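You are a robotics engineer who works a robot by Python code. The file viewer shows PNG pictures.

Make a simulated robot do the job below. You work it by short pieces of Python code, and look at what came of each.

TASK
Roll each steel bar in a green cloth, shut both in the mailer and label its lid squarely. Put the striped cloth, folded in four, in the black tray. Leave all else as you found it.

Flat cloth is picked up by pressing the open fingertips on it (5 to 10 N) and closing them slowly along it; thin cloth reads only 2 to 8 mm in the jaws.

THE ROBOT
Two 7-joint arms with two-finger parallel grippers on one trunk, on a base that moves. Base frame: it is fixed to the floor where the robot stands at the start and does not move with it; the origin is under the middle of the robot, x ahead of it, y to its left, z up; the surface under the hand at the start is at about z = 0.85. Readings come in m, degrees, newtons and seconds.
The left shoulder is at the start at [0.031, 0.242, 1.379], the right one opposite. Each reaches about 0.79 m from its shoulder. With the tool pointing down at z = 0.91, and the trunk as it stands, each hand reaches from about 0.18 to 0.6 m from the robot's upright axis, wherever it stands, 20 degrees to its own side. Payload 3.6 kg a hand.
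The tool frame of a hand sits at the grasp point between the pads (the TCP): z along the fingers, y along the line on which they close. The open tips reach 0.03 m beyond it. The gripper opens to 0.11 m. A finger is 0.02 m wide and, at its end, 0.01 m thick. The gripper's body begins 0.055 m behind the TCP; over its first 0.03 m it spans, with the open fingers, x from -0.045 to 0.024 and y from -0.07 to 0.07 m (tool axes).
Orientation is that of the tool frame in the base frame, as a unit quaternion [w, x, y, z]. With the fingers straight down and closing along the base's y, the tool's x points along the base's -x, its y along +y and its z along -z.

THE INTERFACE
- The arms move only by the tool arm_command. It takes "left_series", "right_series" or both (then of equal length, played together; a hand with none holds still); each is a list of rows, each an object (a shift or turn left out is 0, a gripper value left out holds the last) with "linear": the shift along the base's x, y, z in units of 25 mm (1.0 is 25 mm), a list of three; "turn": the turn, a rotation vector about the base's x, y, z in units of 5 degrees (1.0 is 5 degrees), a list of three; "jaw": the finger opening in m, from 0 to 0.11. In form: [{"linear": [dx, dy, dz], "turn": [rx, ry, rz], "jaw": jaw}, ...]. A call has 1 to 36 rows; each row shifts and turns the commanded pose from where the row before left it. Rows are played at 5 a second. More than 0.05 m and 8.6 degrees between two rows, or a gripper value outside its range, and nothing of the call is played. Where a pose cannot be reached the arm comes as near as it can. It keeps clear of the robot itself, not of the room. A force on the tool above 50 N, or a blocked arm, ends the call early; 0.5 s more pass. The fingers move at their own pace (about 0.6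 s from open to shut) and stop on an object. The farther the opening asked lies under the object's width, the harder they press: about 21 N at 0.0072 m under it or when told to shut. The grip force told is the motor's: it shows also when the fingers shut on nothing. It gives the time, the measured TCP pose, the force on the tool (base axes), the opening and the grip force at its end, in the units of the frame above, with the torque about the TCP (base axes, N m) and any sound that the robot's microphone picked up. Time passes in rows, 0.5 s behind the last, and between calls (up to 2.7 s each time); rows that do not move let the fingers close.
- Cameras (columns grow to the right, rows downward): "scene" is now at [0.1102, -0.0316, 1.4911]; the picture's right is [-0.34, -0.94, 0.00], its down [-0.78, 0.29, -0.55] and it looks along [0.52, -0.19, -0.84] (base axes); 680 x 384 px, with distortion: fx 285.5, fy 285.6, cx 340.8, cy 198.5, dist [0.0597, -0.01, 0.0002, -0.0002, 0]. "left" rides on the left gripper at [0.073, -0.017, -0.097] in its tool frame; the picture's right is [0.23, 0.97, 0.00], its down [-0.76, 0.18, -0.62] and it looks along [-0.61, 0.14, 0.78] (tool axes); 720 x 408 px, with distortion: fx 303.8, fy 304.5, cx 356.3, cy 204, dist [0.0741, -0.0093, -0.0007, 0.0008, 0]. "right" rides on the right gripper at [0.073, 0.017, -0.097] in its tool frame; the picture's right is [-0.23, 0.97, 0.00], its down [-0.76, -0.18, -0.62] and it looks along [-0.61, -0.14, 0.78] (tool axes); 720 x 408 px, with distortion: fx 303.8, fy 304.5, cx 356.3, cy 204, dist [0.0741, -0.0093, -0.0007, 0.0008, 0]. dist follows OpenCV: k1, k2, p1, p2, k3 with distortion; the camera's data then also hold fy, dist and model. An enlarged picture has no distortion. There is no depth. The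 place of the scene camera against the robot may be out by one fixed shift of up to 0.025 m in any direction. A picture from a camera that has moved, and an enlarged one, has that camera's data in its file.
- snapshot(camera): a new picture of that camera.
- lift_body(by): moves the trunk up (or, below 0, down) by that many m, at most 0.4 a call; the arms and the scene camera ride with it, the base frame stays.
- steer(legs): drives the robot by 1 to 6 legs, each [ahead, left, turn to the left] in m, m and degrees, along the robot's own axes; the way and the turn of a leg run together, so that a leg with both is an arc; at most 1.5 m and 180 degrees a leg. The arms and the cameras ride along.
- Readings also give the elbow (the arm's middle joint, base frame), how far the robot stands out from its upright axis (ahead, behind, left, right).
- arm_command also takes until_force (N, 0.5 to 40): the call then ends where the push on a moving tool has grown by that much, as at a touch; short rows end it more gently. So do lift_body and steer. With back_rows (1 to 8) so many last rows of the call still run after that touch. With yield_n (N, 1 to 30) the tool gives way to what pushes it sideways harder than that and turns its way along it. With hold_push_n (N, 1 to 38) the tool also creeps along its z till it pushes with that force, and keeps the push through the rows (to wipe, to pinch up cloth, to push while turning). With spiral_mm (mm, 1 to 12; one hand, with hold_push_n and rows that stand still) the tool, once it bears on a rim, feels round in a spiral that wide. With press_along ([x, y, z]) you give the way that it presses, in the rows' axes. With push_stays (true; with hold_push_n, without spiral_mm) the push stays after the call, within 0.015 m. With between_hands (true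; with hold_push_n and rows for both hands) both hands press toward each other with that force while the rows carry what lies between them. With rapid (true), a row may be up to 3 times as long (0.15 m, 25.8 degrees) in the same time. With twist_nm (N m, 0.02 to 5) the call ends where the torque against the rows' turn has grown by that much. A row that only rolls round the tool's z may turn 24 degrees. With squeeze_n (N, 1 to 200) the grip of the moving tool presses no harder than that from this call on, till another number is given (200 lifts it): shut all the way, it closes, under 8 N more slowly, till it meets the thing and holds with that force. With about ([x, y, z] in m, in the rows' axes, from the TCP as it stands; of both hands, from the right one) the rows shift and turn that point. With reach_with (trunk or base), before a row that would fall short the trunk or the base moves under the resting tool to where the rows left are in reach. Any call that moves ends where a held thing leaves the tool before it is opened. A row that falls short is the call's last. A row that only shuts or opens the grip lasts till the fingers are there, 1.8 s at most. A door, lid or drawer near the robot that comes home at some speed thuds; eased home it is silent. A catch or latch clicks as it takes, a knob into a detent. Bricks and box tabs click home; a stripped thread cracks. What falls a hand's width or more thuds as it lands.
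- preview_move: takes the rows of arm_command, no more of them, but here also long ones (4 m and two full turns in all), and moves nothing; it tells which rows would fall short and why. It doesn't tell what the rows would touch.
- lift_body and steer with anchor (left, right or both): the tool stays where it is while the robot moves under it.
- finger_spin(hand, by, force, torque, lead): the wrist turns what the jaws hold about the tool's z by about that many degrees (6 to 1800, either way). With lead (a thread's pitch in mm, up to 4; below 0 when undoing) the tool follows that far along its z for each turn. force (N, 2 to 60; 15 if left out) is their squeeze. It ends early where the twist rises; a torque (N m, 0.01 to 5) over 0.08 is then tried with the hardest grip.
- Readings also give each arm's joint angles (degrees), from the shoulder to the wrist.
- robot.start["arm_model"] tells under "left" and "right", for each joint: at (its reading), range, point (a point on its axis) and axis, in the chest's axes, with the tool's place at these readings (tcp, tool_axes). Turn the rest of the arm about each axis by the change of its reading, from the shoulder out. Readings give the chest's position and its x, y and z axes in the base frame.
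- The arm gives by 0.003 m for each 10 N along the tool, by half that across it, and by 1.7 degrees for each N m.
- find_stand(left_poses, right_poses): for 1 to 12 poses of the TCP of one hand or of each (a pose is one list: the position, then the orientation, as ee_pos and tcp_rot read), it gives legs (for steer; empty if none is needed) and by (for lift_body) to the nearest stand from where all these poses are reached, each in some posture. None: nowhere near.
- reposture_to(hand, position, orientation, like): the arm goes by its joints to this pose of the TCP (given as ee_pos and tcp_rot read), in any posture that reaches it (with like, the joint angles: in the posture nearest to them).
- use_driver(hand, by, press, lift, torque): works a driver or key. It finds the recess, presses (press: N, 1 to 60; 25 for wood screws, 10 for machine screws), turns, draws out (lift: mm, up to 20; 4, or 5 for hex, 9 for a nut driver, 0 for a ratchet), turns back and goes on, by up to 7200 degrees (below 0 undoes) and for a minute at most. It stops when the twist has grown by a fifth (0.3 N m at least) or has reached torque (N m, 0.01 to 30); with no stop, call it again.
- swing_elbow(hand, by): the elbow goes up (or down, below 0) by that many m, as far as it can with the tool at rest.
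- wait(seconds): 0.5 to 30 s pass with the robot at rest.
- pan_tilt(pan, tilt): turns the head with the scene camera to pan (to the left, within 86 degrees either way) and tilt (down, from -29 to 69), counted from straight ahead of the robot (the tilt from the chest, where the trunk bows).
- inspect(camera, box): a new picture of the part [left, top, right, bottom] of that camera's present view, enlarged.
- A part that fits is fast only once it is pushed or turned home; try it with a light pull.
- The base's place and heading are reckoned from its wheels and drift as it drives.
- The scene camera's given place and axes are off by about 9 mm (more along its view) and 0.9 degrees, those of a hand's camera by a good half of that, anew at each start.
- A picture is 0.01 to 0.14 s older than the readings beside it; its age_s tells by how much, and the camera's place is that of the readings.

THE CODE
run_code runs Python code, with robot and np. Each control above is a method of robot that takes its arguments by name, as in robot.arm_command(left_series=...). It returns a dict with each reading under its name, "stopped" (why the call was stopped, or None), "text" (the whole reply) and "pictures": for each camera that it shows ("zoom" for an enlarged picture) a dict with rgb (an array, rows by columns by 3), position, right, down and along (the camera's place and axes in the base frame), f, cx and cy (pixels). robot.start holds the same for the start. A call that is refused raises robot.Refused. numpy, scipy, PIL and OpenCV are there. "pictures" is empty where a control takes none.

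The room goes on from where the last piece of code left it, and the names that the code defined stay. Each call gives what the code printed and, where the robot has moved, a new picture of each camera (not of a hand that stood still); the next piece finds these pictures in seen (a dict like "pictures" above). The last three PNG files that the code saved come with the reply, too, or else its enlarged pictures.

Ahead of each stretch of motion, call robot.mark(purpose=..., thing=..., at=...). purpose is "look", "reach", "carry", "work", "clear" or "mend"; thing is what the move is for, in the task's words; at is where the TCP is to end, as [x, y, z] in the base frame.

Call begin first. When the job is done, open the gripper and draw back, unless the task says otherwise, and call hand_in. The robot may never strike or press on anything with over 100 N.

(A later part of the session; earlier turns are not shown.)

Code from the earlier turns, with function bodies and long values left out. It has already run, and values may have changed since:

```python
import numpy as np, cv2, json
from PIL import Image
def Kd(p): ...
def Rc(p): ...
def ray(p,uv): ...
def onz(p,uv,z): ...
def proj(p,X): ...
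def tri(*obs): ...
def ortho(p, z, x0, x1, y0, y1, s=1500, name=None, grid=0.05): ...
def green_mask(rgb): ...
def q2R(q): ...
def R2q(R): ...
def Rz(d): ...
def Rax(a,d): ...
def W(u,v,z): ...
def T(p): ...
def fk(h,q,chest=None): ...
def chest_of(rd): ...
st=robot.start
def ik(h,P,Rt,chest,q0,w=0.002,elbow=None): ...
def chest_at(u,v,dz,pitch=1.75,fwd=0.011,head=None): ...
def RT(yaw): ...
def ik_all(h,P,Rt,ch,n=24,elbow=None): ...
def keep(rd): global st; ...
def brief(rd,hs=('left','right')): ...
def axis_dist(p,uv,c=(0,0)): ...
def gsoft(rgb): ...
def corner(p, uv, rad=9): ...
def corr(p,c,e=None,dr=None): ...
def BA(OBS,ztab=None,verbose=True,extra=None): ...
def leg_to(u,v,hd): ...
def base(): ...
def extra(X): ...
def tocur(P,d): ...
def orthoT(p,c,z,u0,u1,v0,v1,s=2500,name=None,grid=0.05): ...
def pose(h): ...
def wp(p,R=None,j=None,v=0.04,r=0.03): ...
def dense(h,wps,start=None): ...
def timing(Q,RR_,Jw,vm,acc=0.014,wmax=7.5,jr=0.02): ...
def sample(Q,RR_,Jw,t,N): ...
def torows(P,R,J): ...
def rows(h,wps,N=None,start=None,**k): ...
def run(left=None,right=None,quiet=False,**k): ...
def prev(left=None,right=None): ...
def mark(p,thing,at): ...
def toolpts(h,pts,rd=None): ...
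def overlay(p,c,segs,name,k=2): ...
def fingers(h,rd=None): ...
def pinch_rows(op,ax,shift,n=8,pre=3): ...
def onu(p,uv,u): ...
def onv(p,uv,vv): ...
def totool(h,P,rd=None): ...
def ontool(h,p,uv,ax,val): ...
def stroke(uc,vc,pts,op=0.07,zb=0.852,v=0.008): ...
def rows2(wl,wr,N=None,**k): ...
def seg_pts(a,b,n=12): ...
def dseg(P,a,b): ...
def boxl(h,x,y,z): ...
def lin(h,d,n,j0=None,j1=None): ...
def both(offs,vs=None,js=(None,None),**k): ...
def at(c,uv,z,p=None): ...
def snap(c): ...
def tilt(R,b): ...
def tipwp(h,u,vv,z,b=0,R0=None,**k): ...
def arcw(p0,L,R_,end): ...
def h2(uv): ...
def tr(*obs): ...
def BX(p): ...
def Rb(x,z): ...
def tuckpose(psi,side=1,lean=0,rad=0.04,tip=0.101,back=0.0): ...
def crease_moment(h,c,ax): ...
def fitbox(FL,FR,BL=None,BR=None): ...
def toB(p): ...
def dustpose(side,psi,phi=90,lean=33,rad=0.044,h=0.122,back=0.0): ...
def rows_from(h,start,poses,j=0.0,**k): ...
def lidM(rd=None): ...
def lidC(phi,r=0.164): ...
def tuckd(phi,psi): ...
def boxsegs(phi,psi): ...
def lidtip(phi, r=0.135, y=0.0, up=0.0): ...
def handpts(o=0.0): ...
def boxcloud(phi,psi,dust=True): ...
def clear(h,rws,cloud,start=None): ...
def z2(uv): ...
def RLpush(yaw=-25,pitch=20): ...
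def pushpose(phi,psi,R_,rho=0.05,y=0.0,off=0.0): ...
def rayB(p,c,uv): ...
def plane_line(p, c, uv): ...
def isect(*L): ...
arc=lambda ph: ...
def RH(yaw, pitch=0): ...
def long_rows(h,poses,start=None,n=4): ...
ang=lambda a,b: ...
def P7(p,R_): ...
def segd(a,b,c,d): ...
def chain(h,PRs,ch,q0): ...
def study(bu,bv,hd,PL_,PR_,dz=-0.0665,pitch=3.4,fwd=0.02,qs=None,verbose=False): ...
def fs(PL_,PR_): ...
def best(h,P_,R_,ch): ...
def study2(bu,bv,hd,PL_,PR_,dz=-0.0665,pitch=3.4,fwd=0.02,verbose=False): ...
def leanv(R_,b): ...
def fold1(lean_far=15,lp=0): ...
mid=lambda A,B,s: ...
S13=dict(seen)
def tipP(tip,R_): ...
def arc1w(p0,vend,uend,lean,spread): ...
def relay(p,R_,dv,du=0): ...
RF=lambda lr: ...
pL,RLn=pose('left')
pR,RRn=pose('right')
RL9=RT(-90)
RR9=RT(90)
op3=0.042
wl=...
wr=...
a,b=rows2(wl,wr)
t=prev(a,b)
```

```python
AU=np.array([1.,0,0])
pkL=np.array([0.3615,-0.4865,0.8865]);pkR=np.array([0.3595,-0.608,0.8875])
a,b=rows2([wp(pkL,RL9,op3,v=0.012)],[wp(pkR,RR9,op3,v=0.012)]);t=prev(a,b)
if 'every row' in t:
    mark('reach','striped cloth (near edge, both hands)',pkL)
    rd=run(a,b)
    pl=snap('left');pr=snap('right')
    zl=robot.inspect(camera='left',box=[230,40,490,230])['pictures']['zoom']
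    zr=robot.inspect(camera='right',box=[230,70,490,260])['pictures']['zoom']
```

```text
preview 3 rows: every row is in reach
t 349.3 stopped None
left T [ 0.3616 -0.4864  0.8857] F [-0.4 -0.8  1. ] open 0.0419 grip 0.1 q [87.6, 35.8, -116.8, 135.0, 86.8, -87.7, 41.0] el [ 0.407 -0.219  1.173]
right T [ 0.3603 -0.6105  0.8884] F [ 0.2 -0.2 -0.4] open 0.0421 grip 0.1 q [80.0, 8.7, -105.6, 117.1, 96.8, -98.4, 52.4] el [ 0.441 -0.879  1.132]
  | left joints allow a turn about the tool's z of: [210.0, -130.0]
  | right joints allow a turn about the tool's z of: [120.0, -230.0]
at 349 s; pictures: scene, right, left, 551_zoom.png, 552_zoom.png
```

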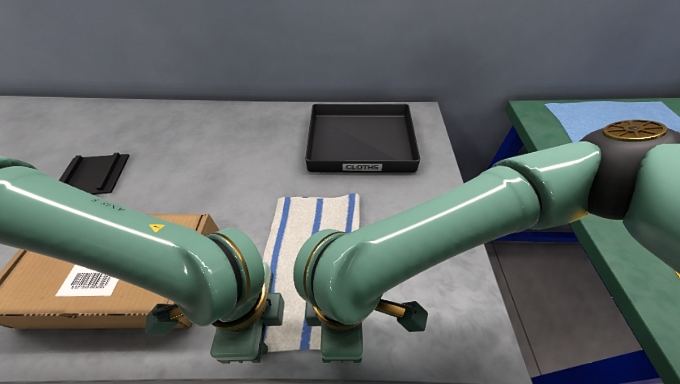

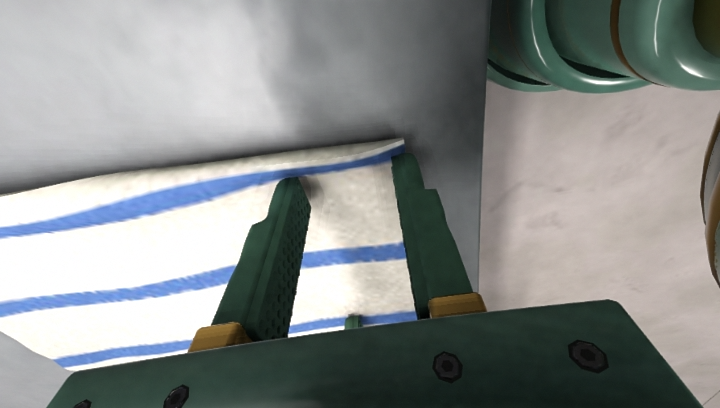

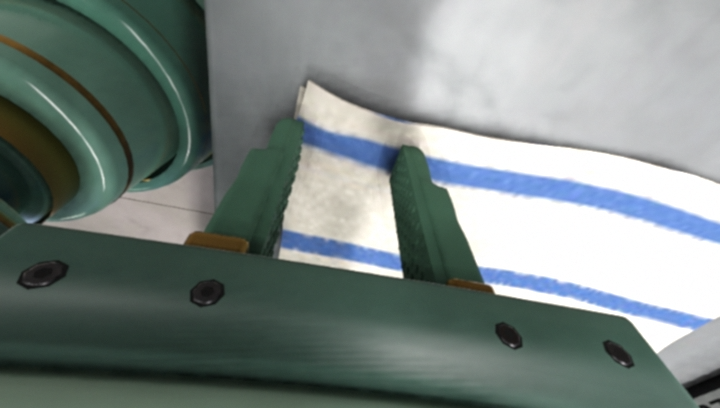

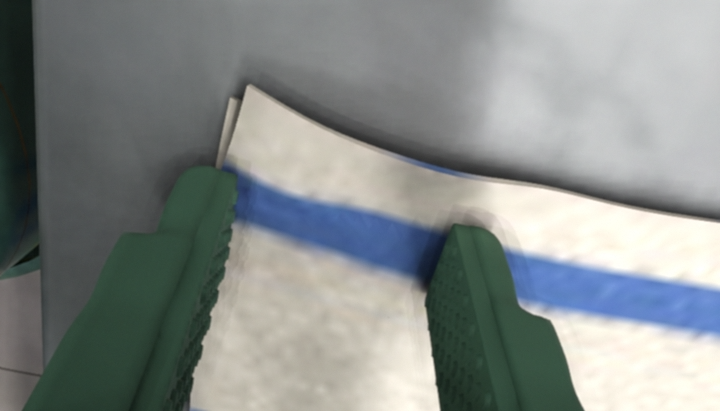

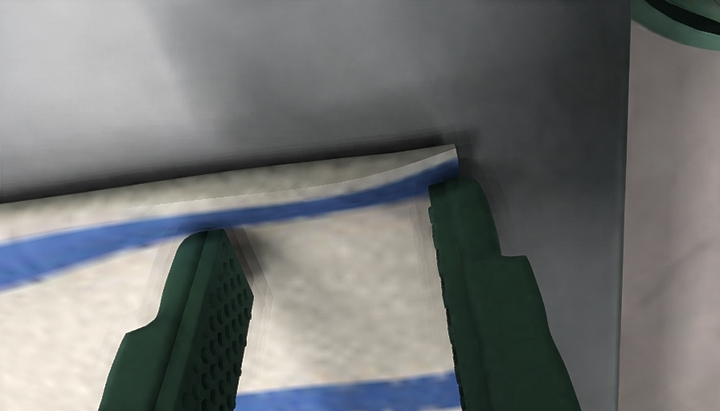

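```python
A=pinch_rows(op3,AU,0.017,n=9,pre=4);B=pinch_rows(op3,AU,0.017,n=9,pre=4)
A[0]=dict(linear=(W(0.0015,0,-0.001)/0.025).tolist(),jaw=op3);B[0]=dict(linear=(W(0,0.001,-0.003)/0.025).tolist(),jaw=op3)
mark('work','striped cloth (second fold)',(0.575,-0.495,0.896))
rd=run(A,B,hold_push_n=6)
z0l=robot.inspect(camera='left',box=[230,40,490,230])['pictures']['zoom']
up=lin('left',[0,0,0.004],2,0,0)+lin('left',[0.004,0,0.016],3,0,0)
rd=run(up,up)
zl=robot.inspect(camera='left',box=[230,40,490,230])['pictures']['zoom']
zr=robot.inspect(camera='right',box=[230,70,490,260])['pictures']['zoom']
```

```text
t 352.8 stopped None
left T [ 0.3802 -0.4873  0.8837] F [-0.7  0.3  6.4] open 0.0028 grip 21.2 q [87.7, 36.1, -115.7, 131.1, 88.5, -85.9, 35.6] el [ 0.405 -0.219  1.176]
right T [ 0.3759 -0.6079  0.8819] F [-0.2  0.9  5.9] open 0.0035 grip 3.9 q [79.4, 9.5, -104.7, 113.7, 96.9, -97.3, 47.7] el [ 0.441 -0.89   1.127]
  | left joints allow a turn about the tool's z of: [210.0, -130.0]
  | right joints allow a turn about the tool's z of: [120.0, -220.0]
t 354.3 stopped None
left T [ 0.3851 -0.4875  0.9006] F [-0.3  0.1 -0.4] open 0.0026 grip 20.9 q [90.6, 36.5, -114.8, 132.3, 92.1, -86.7, 35.6] el [ 0.406 -0.214  1.186]
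right T [ 0.3802 -0.6083  0.8995] F [-0.3 -0.3  1.3] open 0.003 grip 2.7 q [81.9, 9.7, -103.8, 115.0, 99.8, -97.9, 48.5] el [ 0.442 -0.887  1.143]
  | left joints allow a turn about the tool's z of: [210.0, -130.0]
  | right joints allow a turn about the tool's z of: [120.0, -220.0]
at 354 s; pictures: scene, right, left, 555_zoom.png, 557_zoom.png, 558_zoom.png
```

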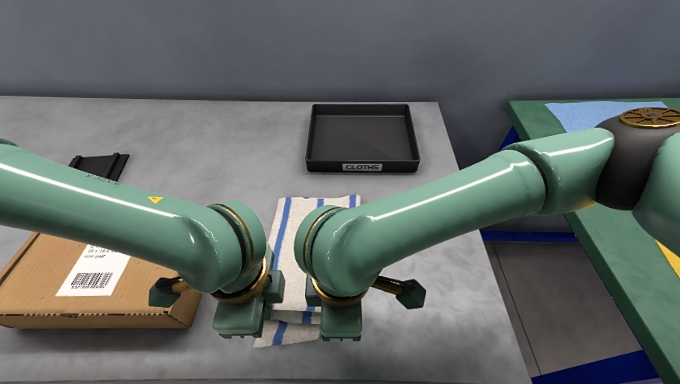

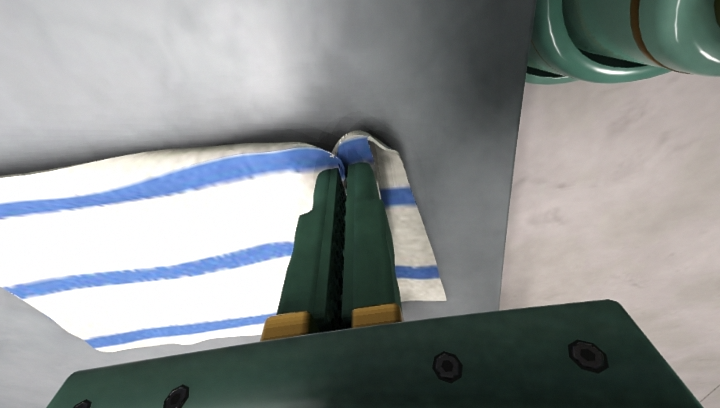

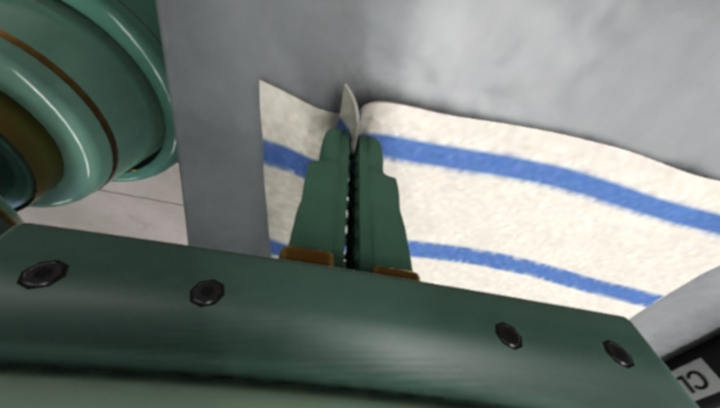

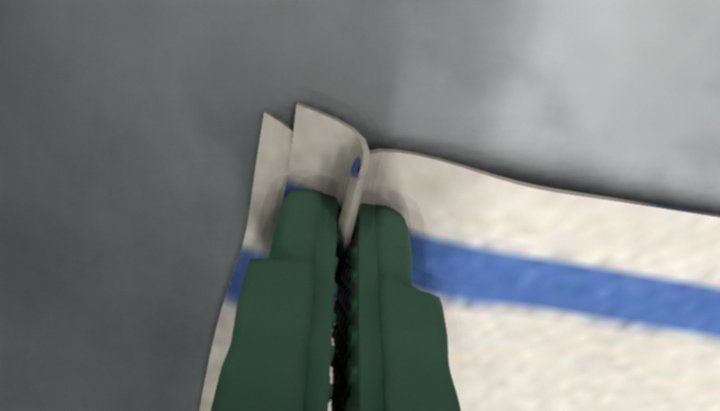

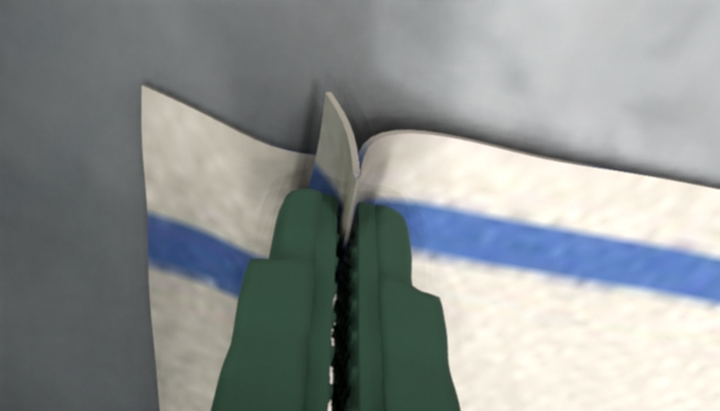

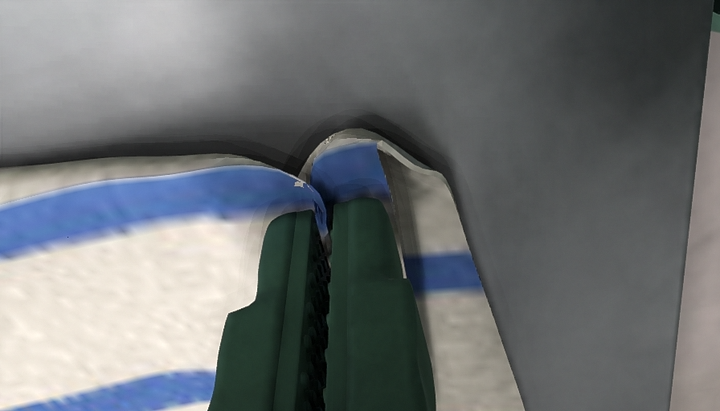

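```python
pL,_=pose('left');pR,_=pose('right');op4=0.08
def relw(p,R_,tg):
    return [wp([p[0]-0.006,p[1],0.889],R_,0.0,v=0.008,r=0),wp([p[0]-0.022,p[1],0.890],R_,0.04,v=0.006,r=0.004),wp([p[0]-0.02,p[1],0.925],R_,0.05,v=0.02,r=0.025),wp(tg,R_,op4,v=0.03)]
a,b=rows2(relw(pL,RL9,[0.484,-0.497,0.925]),relw(pR,RR9,[0.484,-0.619,0.925]));t=prev(a,b)
if 'every row' in t:
    mark('mend','striped cloth (let the edge go, on to its middle)',[0.484,-0.497,0.925])
    rd=run(a,b)
    pl=snap('left');pr=snap('right')
    orthoT(pr,'right',0.854,0.29,0.68,-0.70,-0.42,s=2200,name='/tmp/b.png',grid=0.02)
    orthoT(pl,'left',0.854,0.29,0.68,-0.70,-0.42,s=2200,name='/tmp/c.png',grid=0.02)
```

```text
preview 12 rows: every row is in reach
t 357.6 stopped None
left T [ 0.4858 -0.4972  0.9257] F [ 0.7  0.1 -0.7] open 0.0801 grip 0.0 q [94.5, 33.6, -108.8, 114.1, 105.0, -86.3, 17.7] el [ 0.421 -0.231  1.205]
right T [ 0.4867 -0.6213  0.9256] F [0.5 0.4 0.8] open 0.0802 grip 0.0 q [84.9, 12.8, -96.9, 99.3, 107.7, -99.4, 28.5] el [ 0.449 -0.904  1.16 ]
  | left joints allow a turn about the tool's z of: [190.0, -160.0]
  | right joints allow a turn about the tool's z of: [150.0, -210.0]
at 358 s; pictures: scene, right, left, b.png, c.png
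```

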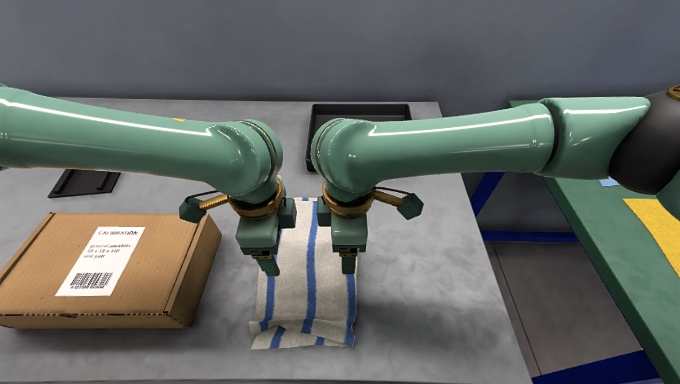

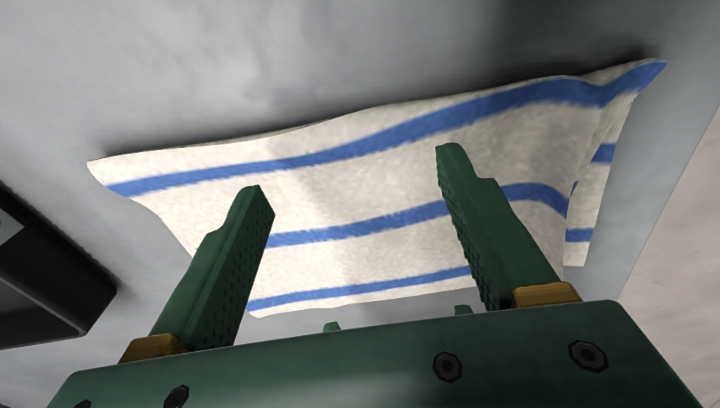

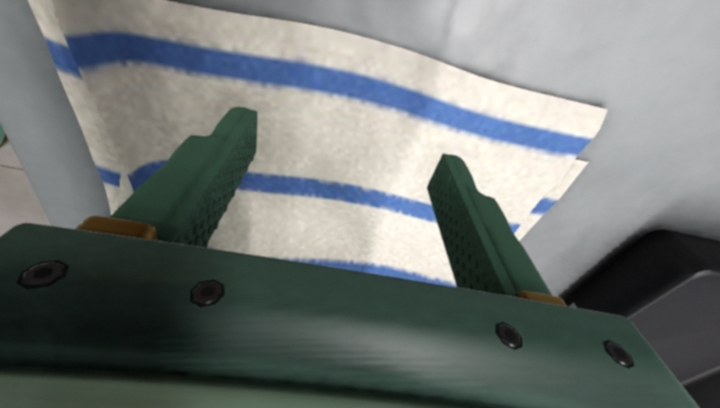

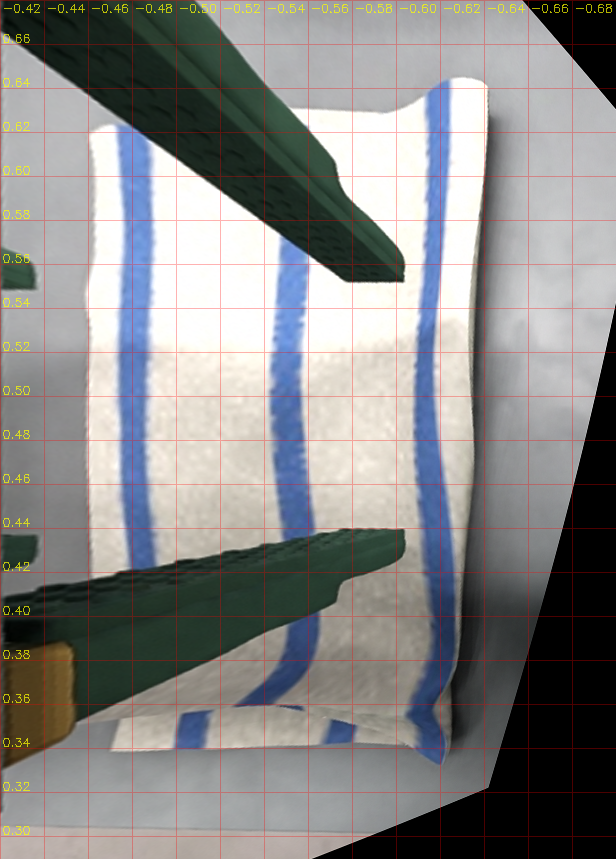

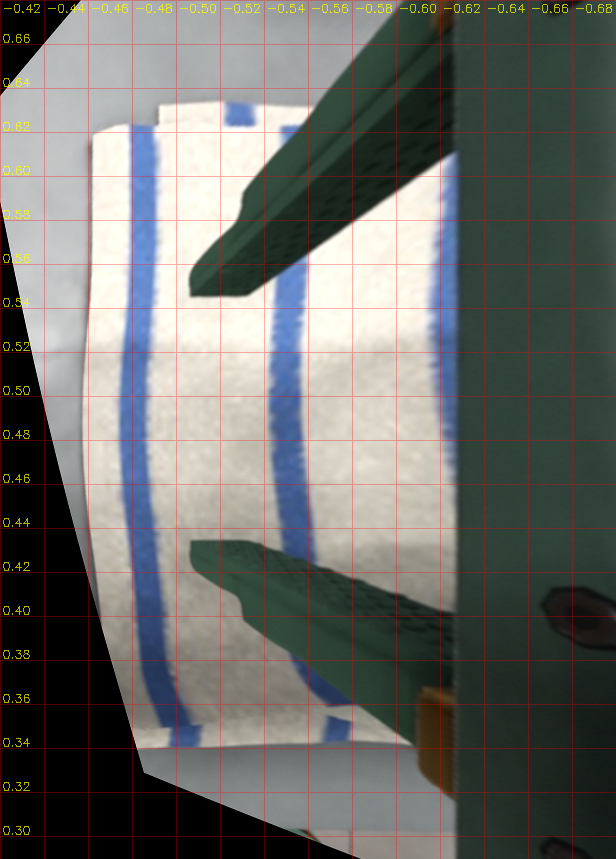

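```python
z3=robot.inspect(camera='scene',box=[240,290,370,365])['pictures']['zoom']
z1=robot.inspect(camera='right',box=[480,40,700,290])['pictures']['zoom']
z2_=robot.inspect(camera='left',box=[0,0,260,230])['pictures']['zoom']
```

```text
at 358 s; pictures: 565_zoom.png, 566_zoom.png, 567_zoom.png
```

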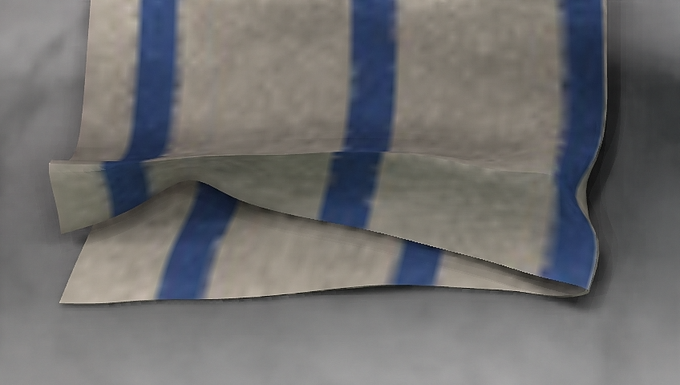

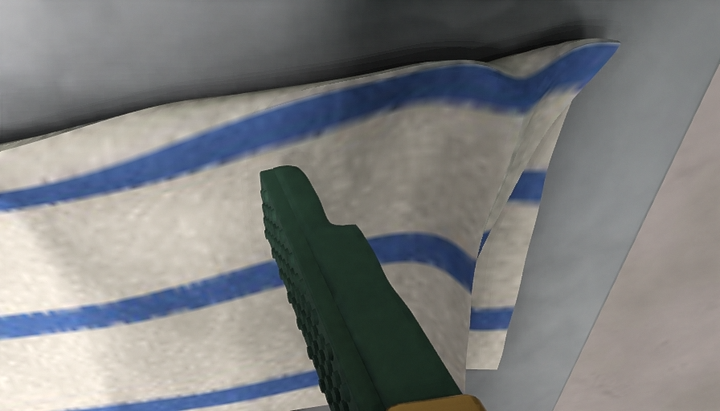

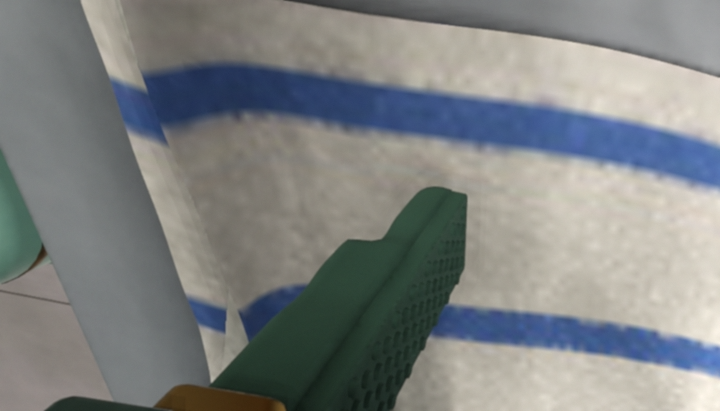

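```python
pkL=np.array([0.483,-0.4985,0.8865]);pkR=np.array([0.484,-0.618,0.8865])
a,b=rows2([wp(pkL,RL9,op4,v=0.014)],[wp(pkR,RR9,op4,v=0.014)]);t=prev(a,b)
if 'every row' in t:
    mark('reach','striped cloth (its middle, both hands)',pkL)
    rd=run(a,b)
    mark('work','striped cloth (second fold: pinch up its middle)',pkL+[0,0,0.15])
    A=pinch_rows(op4,AU,0.0,n=13,pre=4)
    rd=run(A,A,hold_push_n=8)
    zl=robot.inspect(camera='left',box=[210,20,510,240])['pictures']['zoom']
    zr=robot.inspect(camera='right',box=[210,50,510,270])['pictures']['zoom']
```

```text
preview 4 rows: every row is in reach
t 358.8 stopped None
left T [ 0.481  -0.4985  0.8859] F [0.5 1.1 0.3] open 0.0801 grip 0.0 q [89.2, 32.5, -110.0, 111.6, 98.7, -83.5, 17.1] el [ 0.419 -0.233  1.181]
right T [ 0.4812 -0.6173  0.8866] F [ 0.7 -0.4  1.1] open 0.0802 grip 0.1 q [80.2, 11.5, -98.6, 96.4, 101.8, -96.5, 26.8] el [ 0.441 -0.897  1.134]
  | left joints allow a turn about the tool's z of: [190.0, -160.0]
  | right joints allow a turn about the tool's z of: [150.0, -200.0]
t 370.0 stopped None
left T [ 0.4811 -0.4988  0.8824] F [ 0.2 -1.2  8.4] open 0.0084 grip 6.1 q [88.8, 32.4, -110.0, 111.2, 98.2, -83.2, 16.6] el [ 0.416 -0.234  1.178]
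right T [ 0.4824 -0.6171  0.8828] F [1.3 1.9 8. ] open 0.0105 grip 18.2 q [79.5, 11.6, -98.5, 95.9, 100.8, -95.8, 26.1] el [ 0.44  -0.898  1.13 ]
  | left joints allow a turn about the tool's z of: [190.0, -160.0]
  | right joints allow a turn about the tool's z of: [150.0, -200.0]
at 370 s; pictures: scene, right, left, 571_zoom.png, 572_zoom.png
```

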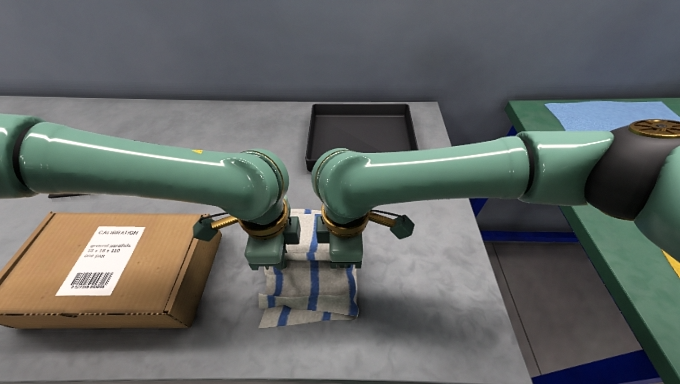

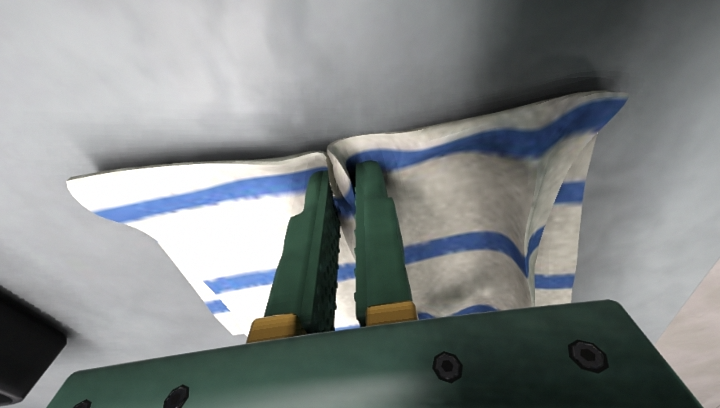

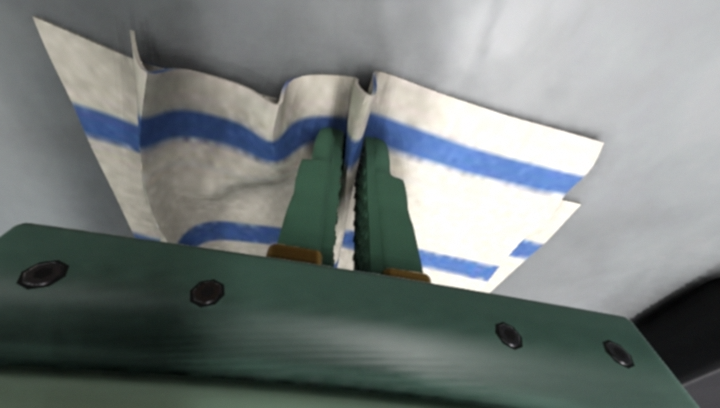

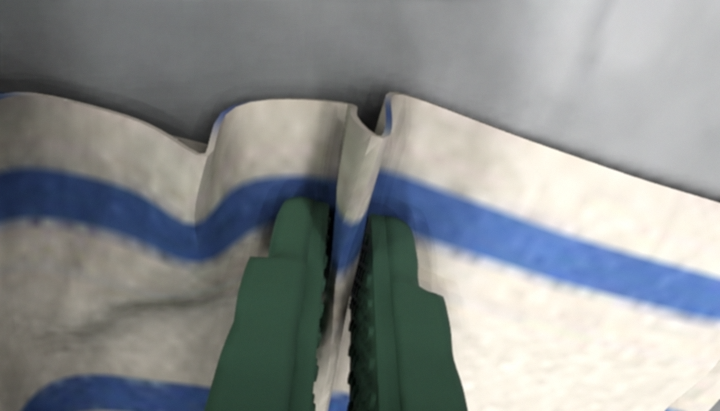

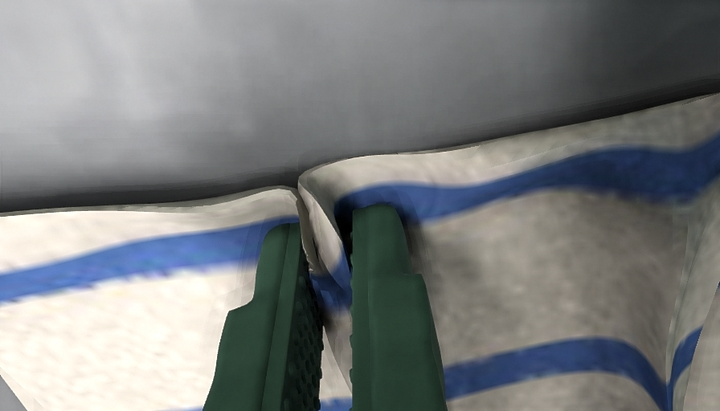

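```python
pl=seen['left'];pr=seen['right']
print('L far T',at('left',(603,143),0.853),'far B',at('left',(579,204),0.852),'near B',at('left',(35,17),0.852))
print('R far',at('right',(68,181),0.862),at('right',(160,243),0.854),'near',at('right',(626,95),0.862),at('right',(580,230),0.853))
orthoT(pr,'right',0.854,0.33,0.64,-0.70,-0.42,s=2500,name='/tmp/b.png',grid=0.02)
orthoT(pl,'left',0.854,0.33,0.64,-0.70,-0.42,s=2500,name='/tmp/c.png',grid=0.02)
zz=robot.inspect(camera='left',box=[240,55,420,165])['pictures']['zoom'];Image.fromarray(zz['rgb']).save('/tmp/a.png')
```

```text
L far T [ 0.5882 -0.4691  0.853 ] far B [ 0.6028 -0.5016  0.852 ] near B [ 0.3673 -0.4748  0.852 ]
R far [ 0.596 -0.649  0.862] [ 0.5932 -0.6011  0.854 ] near [ 0.381  -0.6332  0.862 ] [ 0.3757 -0.5568  0.853 ]
at 370 s; pictures: b.png, c.png, a.png
```

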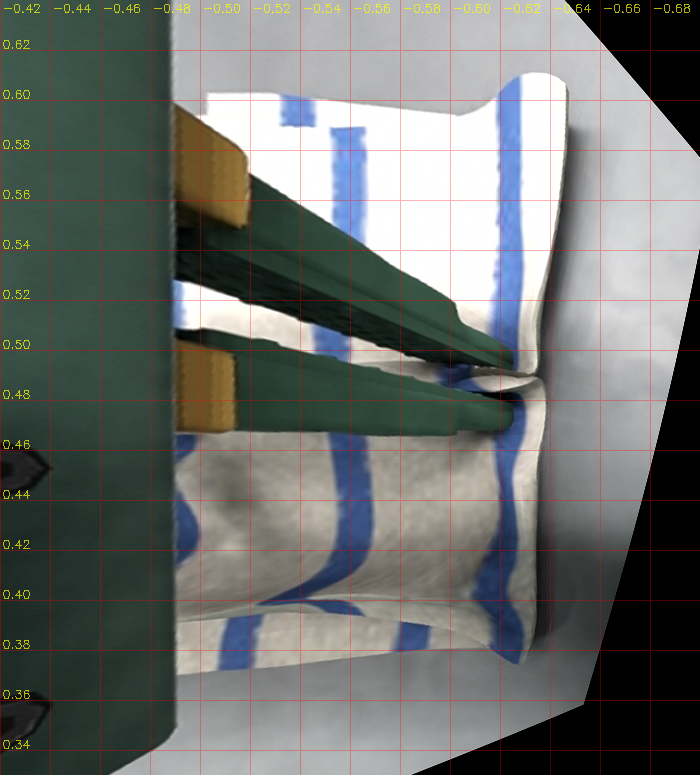

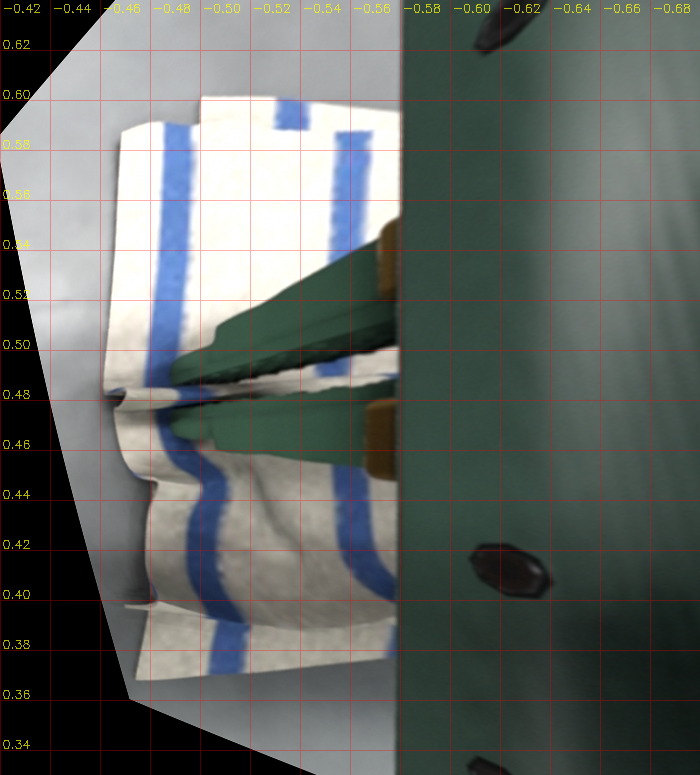

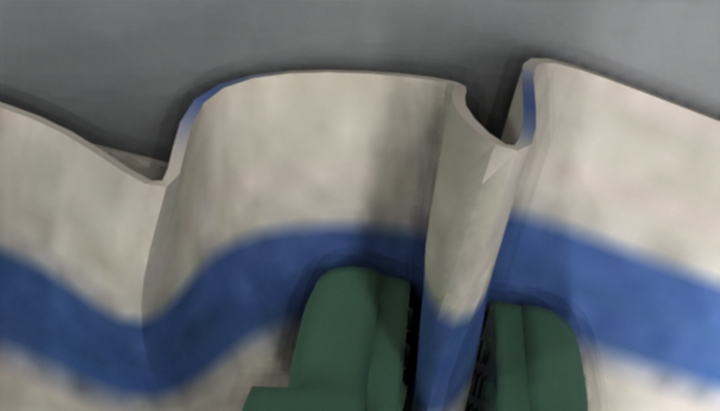

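```python
up=lin('left',[0,0,0.004],2,0,0)+lin('left',[0,0,0.016],3,0,0)
mark('work','striped cloth (second fold: lift it by its middle)',[0.50,-0.499,1.03])
rd=run(up,up)
if min(st['left_opening'],st['right_opening'])>0.0025:
    pL,_=pose('left');pR,_=pose('right')
    a,b=rows2([wp([0.481,pL[1],0.96],RL9,0.0,v=0.015),wp([0.485,pL[1],1.03],RL9,0.0,v=0.015)],[wp([0.482,pR[1]-0.001,0.96],RR9,0.0,v=0.015),wp([0.485,pR[1]-0.001,1.03],RR9,0.0,v=0.015)])
    t=prev(a,b)
    if 'every row' in t: rd=run(a,b)
zl=robot.inspect(camera='left',box=[200,0,520,220])['pictures']['zoom']
zr=robot.inspect(camera='right',box=[200,20,520,240])['pictures']['zoom']
zs=robot.inspect(camera='scene',box=[220,180,400,330])['pictures']['zoom']
```

```text
t 371.6 stopped None
left T [ 0.481  -0.4984  0.8997] F [-0.6 -0.3 -0.8] open 0.0044 grip 21.3 q [91.1, 32.9, -109.6, 112.9, 100.8, -84.7, 17.5] el [ 0.42  -0.233  1.19 ]
right T [ 0.4825 -0.6167  0.8986] F [-0.   0.3 -0.4] open 0.0095 grip 16.1 q [81.7, 11.8, -98.1, 97.5, 103.6, -97.1, 27.4] el [ 0.446 -0.898  1.144]
  | left joints allow a turn about the tool's z of: [190.0, -160.0]
  | right joints allow a turn about the tool's z of: [150.0, -200.0]
preview 10 rows: every row is in reach
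t 374.0 stopped None
left T [ 0.484  -0.4996  1.0314] F [ 0.1 -0.7  0. ] open 0.0044 grip 21.1 q [108.9, 34.8, -104.7, 117.9, 123.7, -94.2, 19.4] el [ 0.411 -0.224  1.275]
right T [ 0.4846 -0.6174  1.0317] F [-0.3  0.3  0.1] open 0.0095 grip 16.6 q [99.3, 12.8, -93.6, 102.6, 125.0, -104.8, 32.7] el [ 0.455 -0.903  1.237]
  | left joints allow a turn about the tool's z of: [230.0, -180.0]
  | right joints allow a turn about the tool's z of: [190.0, -240.0]
at 374 s; pictures: scene, right, left, 578_zoom.png, 579_zoom.png, 580_zoom.png
```

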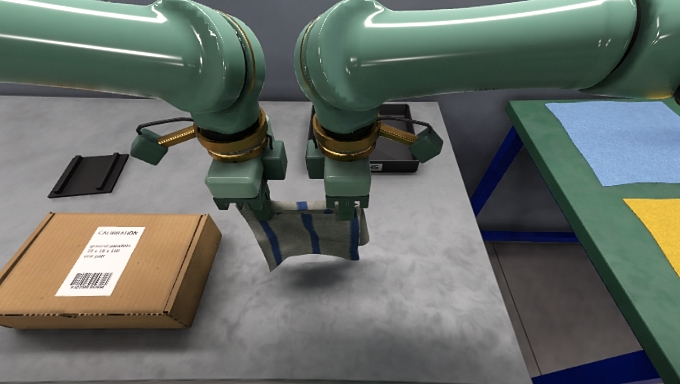

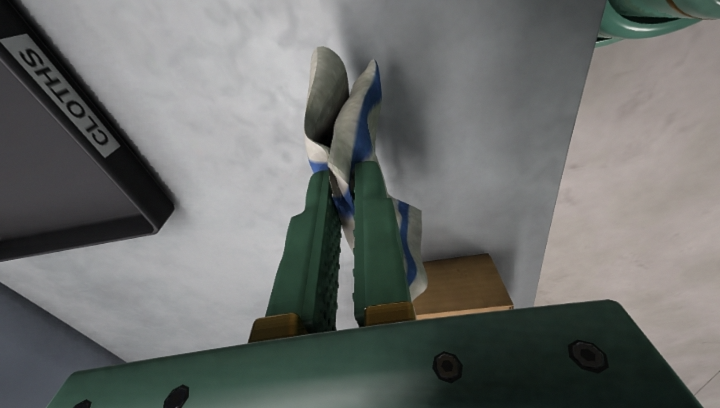

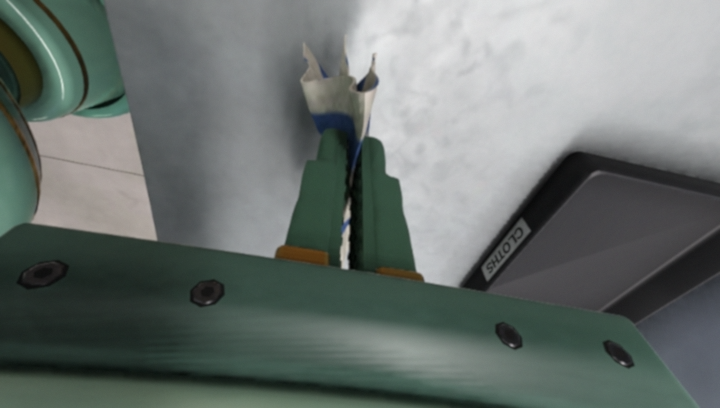

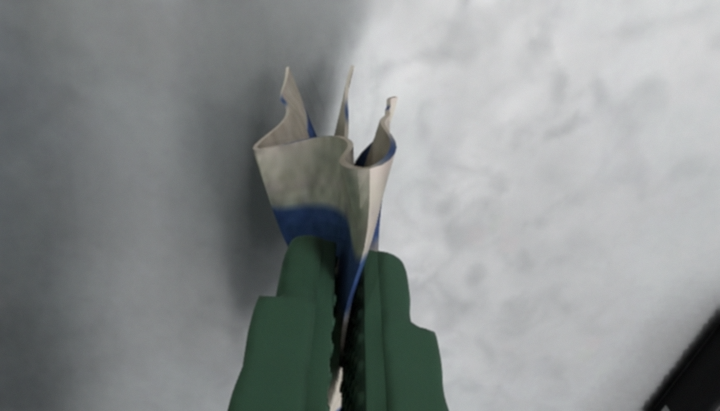

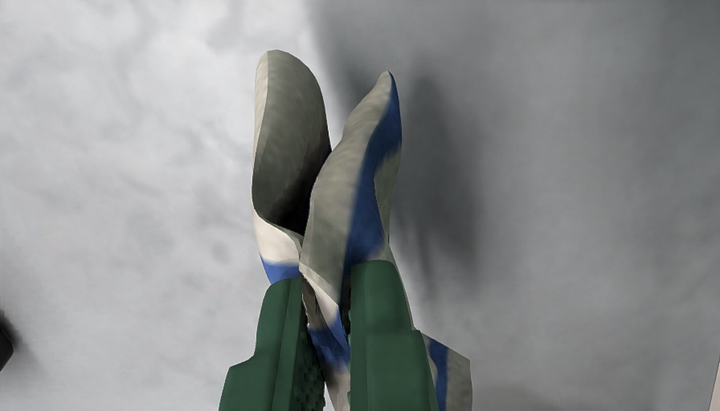

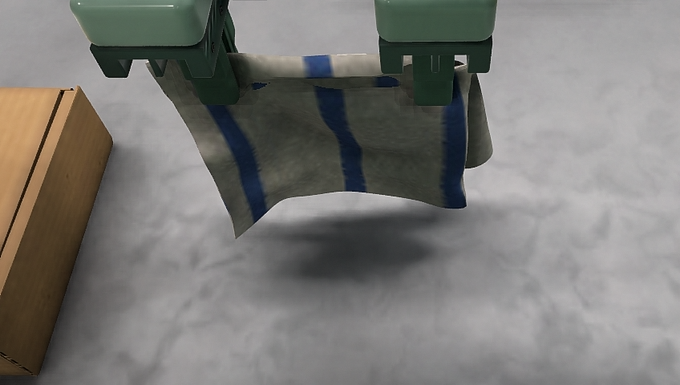

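```python
def t2(*obs):
    X,res=tri(*[(corr(p,c),uv) for c,p,uv in obs]);return T(X).round(4),res
print('T near left',t2(('scene',zs,(236,238)),('left',zl,(288,67))))
print('near right',t2(('scene',zs,(465,208)),('right',zr,(389,71))))
print('far right',t2(('scene',zs,(491,160)),('right',zr,(275,50))))
for nm,uv in [('Tn',(288,67)),('B?',(351,66)),('Tf',(395,97))]:
    for v_ in (-0.465,-0.475,-0.49): print(nm,v_,onv(corr(zl,'left'),uv,v_).round(3),end=' ')
    print()
S_=S13['scene']
TR=[at('scene',uv,0.888,seen['scene']) for uv in [(418,161),(409,103)]];print('tray right rim',TR)
print('tray by L',at('left',(597,171),0.888),'bottom',at('left',(574,152),0.8505),'by R',at('right',(158,232),0.888),at('right',(175,207),0.8505))
print(base(),T(st['chest position']))
```

```text
T near left (array([ 0.4571, -0.4846,  0.862 ]), array([0.0008, 0.0008]))
near right (array([ 0.4632, -0.639 ,  0.8948]), array([0.0017, 0.0017]))
far right (array([ 0.4998, -0.6569,  0.8956]), array([0.0034, 0.0034]))
Tn -0.465 [ 0.463 -0.465  0.96 ] Tn -0.475 [ 0.46  -0.475  0.911] Tn -0.49 [ 0.456 -0.49   0.838] 
B? -0.465 [ 0.479 -0.465  0.939] B? -0.475 [ 0.481 -0.475  0.884] B? -0.49 [ 0.485 -0.49   0.801] 
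Tf -0.465 [ 0.491 -0.465  0.963] Tf -0.475 [ 0.496 -0.475  0.914] Tf -0.49 [ 0.505 -0.49   0.842] 
tray right rim [array([ 0.7075, -0.7832,  0.888 ]), array([ 0.9302, -0.7954,  0.888 ])]
tray by L [ 0.7148 -0.5304  0.888 ] bottom [ 0.7169 -0.5318  0.8505] by R [ 0.7152 -0.5261  0.888 ] [ 0.7141 -0.5284  0.8505]
(array([ 0.0831, -0.6219]), 0.3000000000000007) [ 0.1243 -0.6208  1.2273]
at 374 s; pictures: none, as the robot has not moved
```

```python
pl=seen['left']
for uv in [(42,200),(120,70)]: print([at('left',uv,z_,pl).round(3).tolist() for z_ in (0.7,0.85,0.95,1.0)])
vL,vR=-0.590,-0.708
def tw(h,u_,z_,b_,vv,v=0.03,r=0.03):
    R_=tilt(RL9 if h=='left' else RR9,b_);return wp(tipP([u_,vv,z_],R_),R_,0.0,v=v,r=r)
def carryw(h,vv,u0,b0):
    return [tw(h,0.62,1.05,25,vv+0.05,r=0.06),tw(h,0.80,1.04,b0-10,vv,r=0.05),tw(h,u0,1.0,b0,vv,v=0.02,r=0.01)]
def layw(h,vv,u0,b0):
    return [tw(h,u0-0.003,0.975,b0,vv,v=0.012,r=0.01),tw(h,0.848,0.94,b0-10,vv,v=0.014,r=0.02),tw(h,0.80,0.90,45,vv,v=0.014,r=0.02),tw(h,0.778,0.870,35,vv,v=0.01)]
for u0,b0 in [(0.905,65),(0.90,72),(0.89,70),(0.88,70),(0.87,70)]:
    a,b=rows2(carryw('left',vL,u0,b0)+layw('left',vL,u0,b0),carryw('right',vR,u0,b0)+layw('right',vR,u0,b0),N=34);print(u0,b0);prev(a,b)
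```

```text
[[0.038, -0.876, 0.7], [0.191, -0.719, 0.85], [0.293, -0.614, 0.95], [0.344, -0.562, 1.0]]
[[0.206, -0.62, 0.7], [0.3, -0.553, 0.85], [0.362, -0.509, 0.95], [0.394, -0.487, 1.0]]
0.905 65
preview 34 rows: left hand would fall short: row 19 (row 19: the arm is stretched; short by 0.013 m and 1.0 degrees; another posture of the arm reaches the last pose; with reach_with the robot looks for a place from which the rows are in reach)
0.9 72
preview 34 rows: left hand would fall short: row 20 (row 20: the arm is stretched; short by 0.006 m and 0.0 degrees; another posture of the arm reaches the last pose; with reach_with the robot looks for a place from which the rows are in reach)
0.89 70
preview 34 rows: every row is in reach
0.88 70
preview 34 rows: every row is in reach
0.87 70
preview 34 rows: every row is in reach
at 375 s; pictures: scene
```

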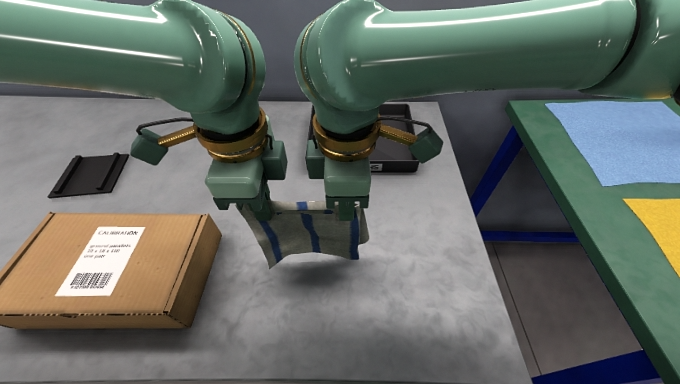

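```python
def carryw(h,vv,u0,b0):
    return [tw(h,0.62,1.055,25,vv+0.04,r=0.06),tw(h,0.80,1.045,b0-10,vv,r=0.05),tw(h,u0,1.0,b0,vv,v=0.018,r=0.01)]
a,b=rows2(carryw('left',vL,0.888,70),carryw('right',vR,0.888,70));t=prev(a,b)
if 'every row' in t:
    mark('carry','striped cloth (folded) to the black tray',tw('left',0.778,0.87,35,vL)['p'])
    rd=run(a,b)
    zl=robot.inspect(camera='left',box=[100,0,520,260])['pictures']['zoom']
    zr=robot.inspect(camera='right',box=[200,0,620,260])['pictures']['zoom']
    zs=robot.inspect(camera='scene',box=[285,70,445,190])['pictures']['zoom']
```

```text
preview 18 rows: every row is in reach
t 379.2 stopped None
left T [ 0.8597 -0.5884  1.0088] F [-0.6 -2.6 -0.9] open 0.0043 grip 21.3 q [85.5, -7.2, -108.4, 29.1, 29.8, -39.8, 12.6] el [ 0.442 -0.448  1.157]
right T [ 0.8602 -0.7085  1.0064] F [-0.4  1.  -0.3] open 0.0102 grip 17.9 q [82.0, 5.4, -93.9, 43.8, 19.3, -44.6, 9.4] el [ 0.447 -0.862  1.146]
  | left joints allow a turn about the tool's z of: [200.0, -210.0]
  | right joints allow a turn about the tool's z of: [240.0, -210.0]
at 379 s; pictures: scene, right, left, 590_zoom.png, 591_zoom.png, 592_zoom.png
```

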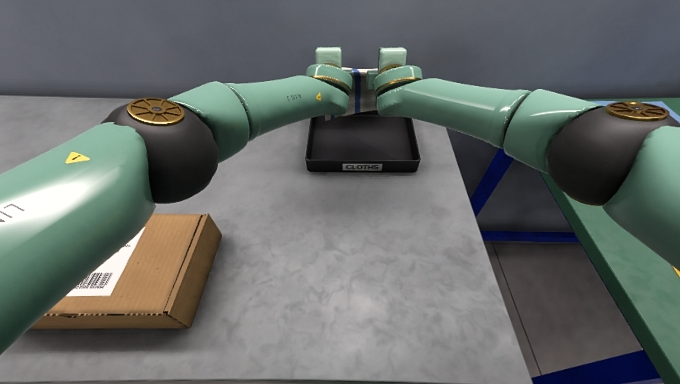

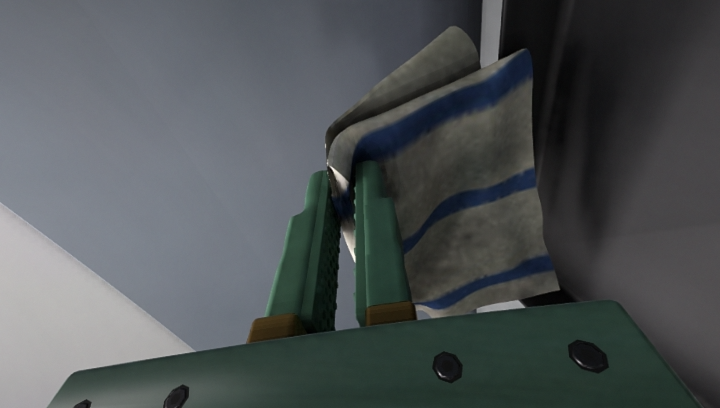

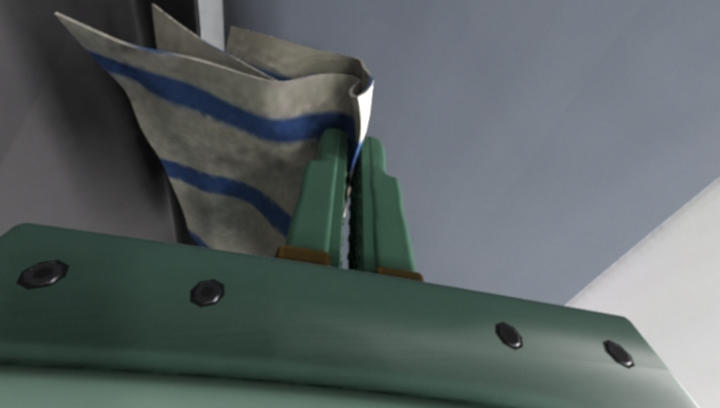

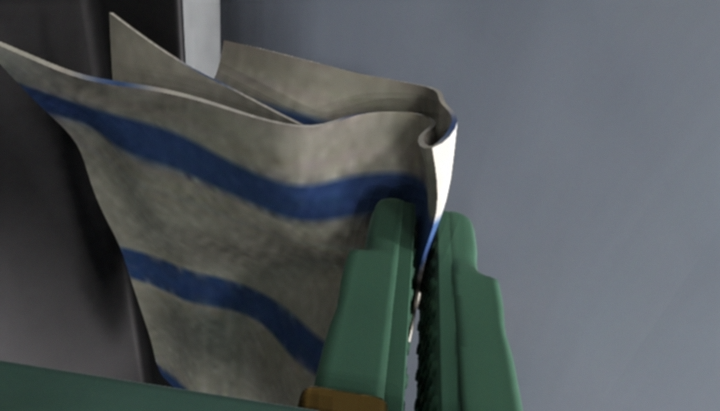

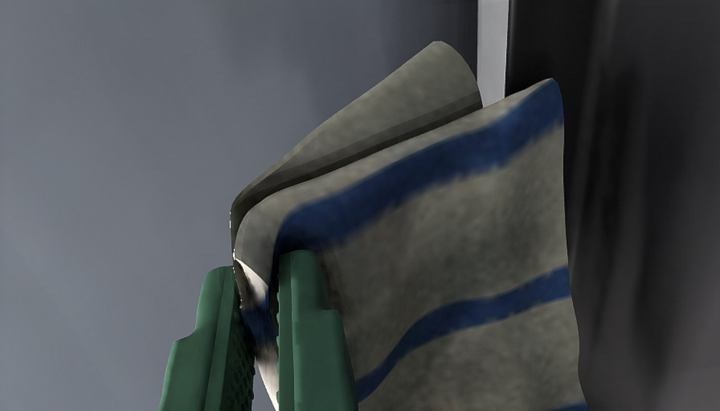

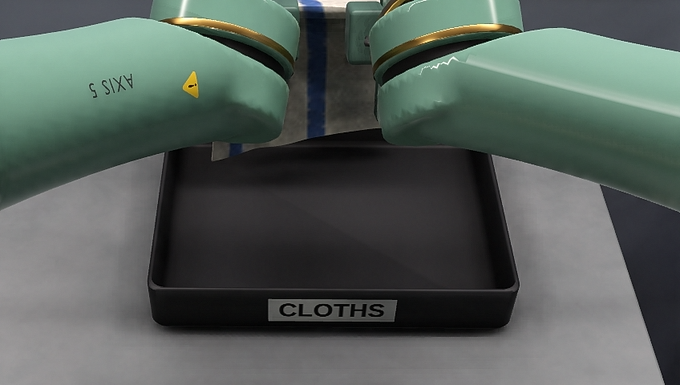

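```python
pl=seen['left'];pr=seen['right']
print('T near left',t2(('scene',zs,(212,160)),('left',pl,(55,13))),t2(('scene',zs,(212,160)),('right',pr,(560,290))))
for nm,c,p,uv,vs in [('Bn','left',pl,(152,3),(-0.56,-0.57)),('Tf','left',pl,(232,27),(-0.555,-0.565)),('nr','right',pr,(527,48),(-0.725,-0.735)),('fr','right',pr,(452,26),(-0.74,-0.75))]:
    print(nm,[onv(corr(p,c),uv,v_).round(3).tolist() for v_ in vs])
print('far rim',at('right',(503,10),0.888,pr),at('left',(197,15),0.888,pl),'near',at('scene',(150,288),0.888,zs),at('scene',(519,288),0.888,zs),at('scene',(157,325),0.8505,zs))
```

```text
T near left (array([ 0.8643, -0.5684,  0.8817]), array([0.0016, 0.0016])) (array([ 0.8639, -0.5699,  0.8817]), array([0.0014, 0.0014]))
Bn [[0.893, -0.56, 0.895], [0.923, -0.57, 0.862]]
Tf [[0.887, -0.555, 0.938], [0.92, -0.565, 0.913]]
nr [[0.915, -0.725, 0.879], [0.891, -0.735, 0.902]]
fr [[0.95, -0.74, 0.901], [0.911, -0.75, 0.926]]
far rim [ 0.9243 -0.7448  0.888 ] [ 0.9252 -0.5675  0.888 ] near [ 0.7129 -0.5314  0.888 ] [ 0.7105 -0.7886  0.888 ] [ 0.713  -0.5326  0.8505]
at 379 s; pictures: none, as the robot has not moved
```

```python
def lay1(h,vv): return [tw(h,0.876,0.972,70,vv,v=0.012,r=0.008),tw(h,0.838,0.955,62,vv,v=0.012)]
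a,b=rows2(lay1('left',vL),lay1('right',vR));t=prev(a,b)
if 'every row' in t:
    rd=run(a,b)
    zs=robot.inspect(camera='scene',box=[285,70,445,190])['pictures']['zoom']
```

```text
preview 6 rows: every row is in reach
t 382.9 stopped None
left T [ 0.8119 -0.5904  0.9691] F [ 0.3 -0.4 -1.6] open 0.0043 grip 21.0 q [86.0, 1.2, -108.3, 50.7, 36.3, -53.9, 17.7] el [ 0.451 -0.401  1.157]
right T [ 0.8109 -0.7079  0.9723] F [0.1 1.7 0.1] open 0.0101 grip 18.0 q [80.9, 12.8, -94.9, 61.1, 30.3, -56.0, 9.2] el [ 0.441 -0.903  1.14 ]
  | left joints allow a turn about the tool's z of: [210.0, -220.0]
  | right joints allow a turn about the tool's z of: [240.0, -210.0]
at 383 s; pictures: scene, right, left, 596_zoom.png
```

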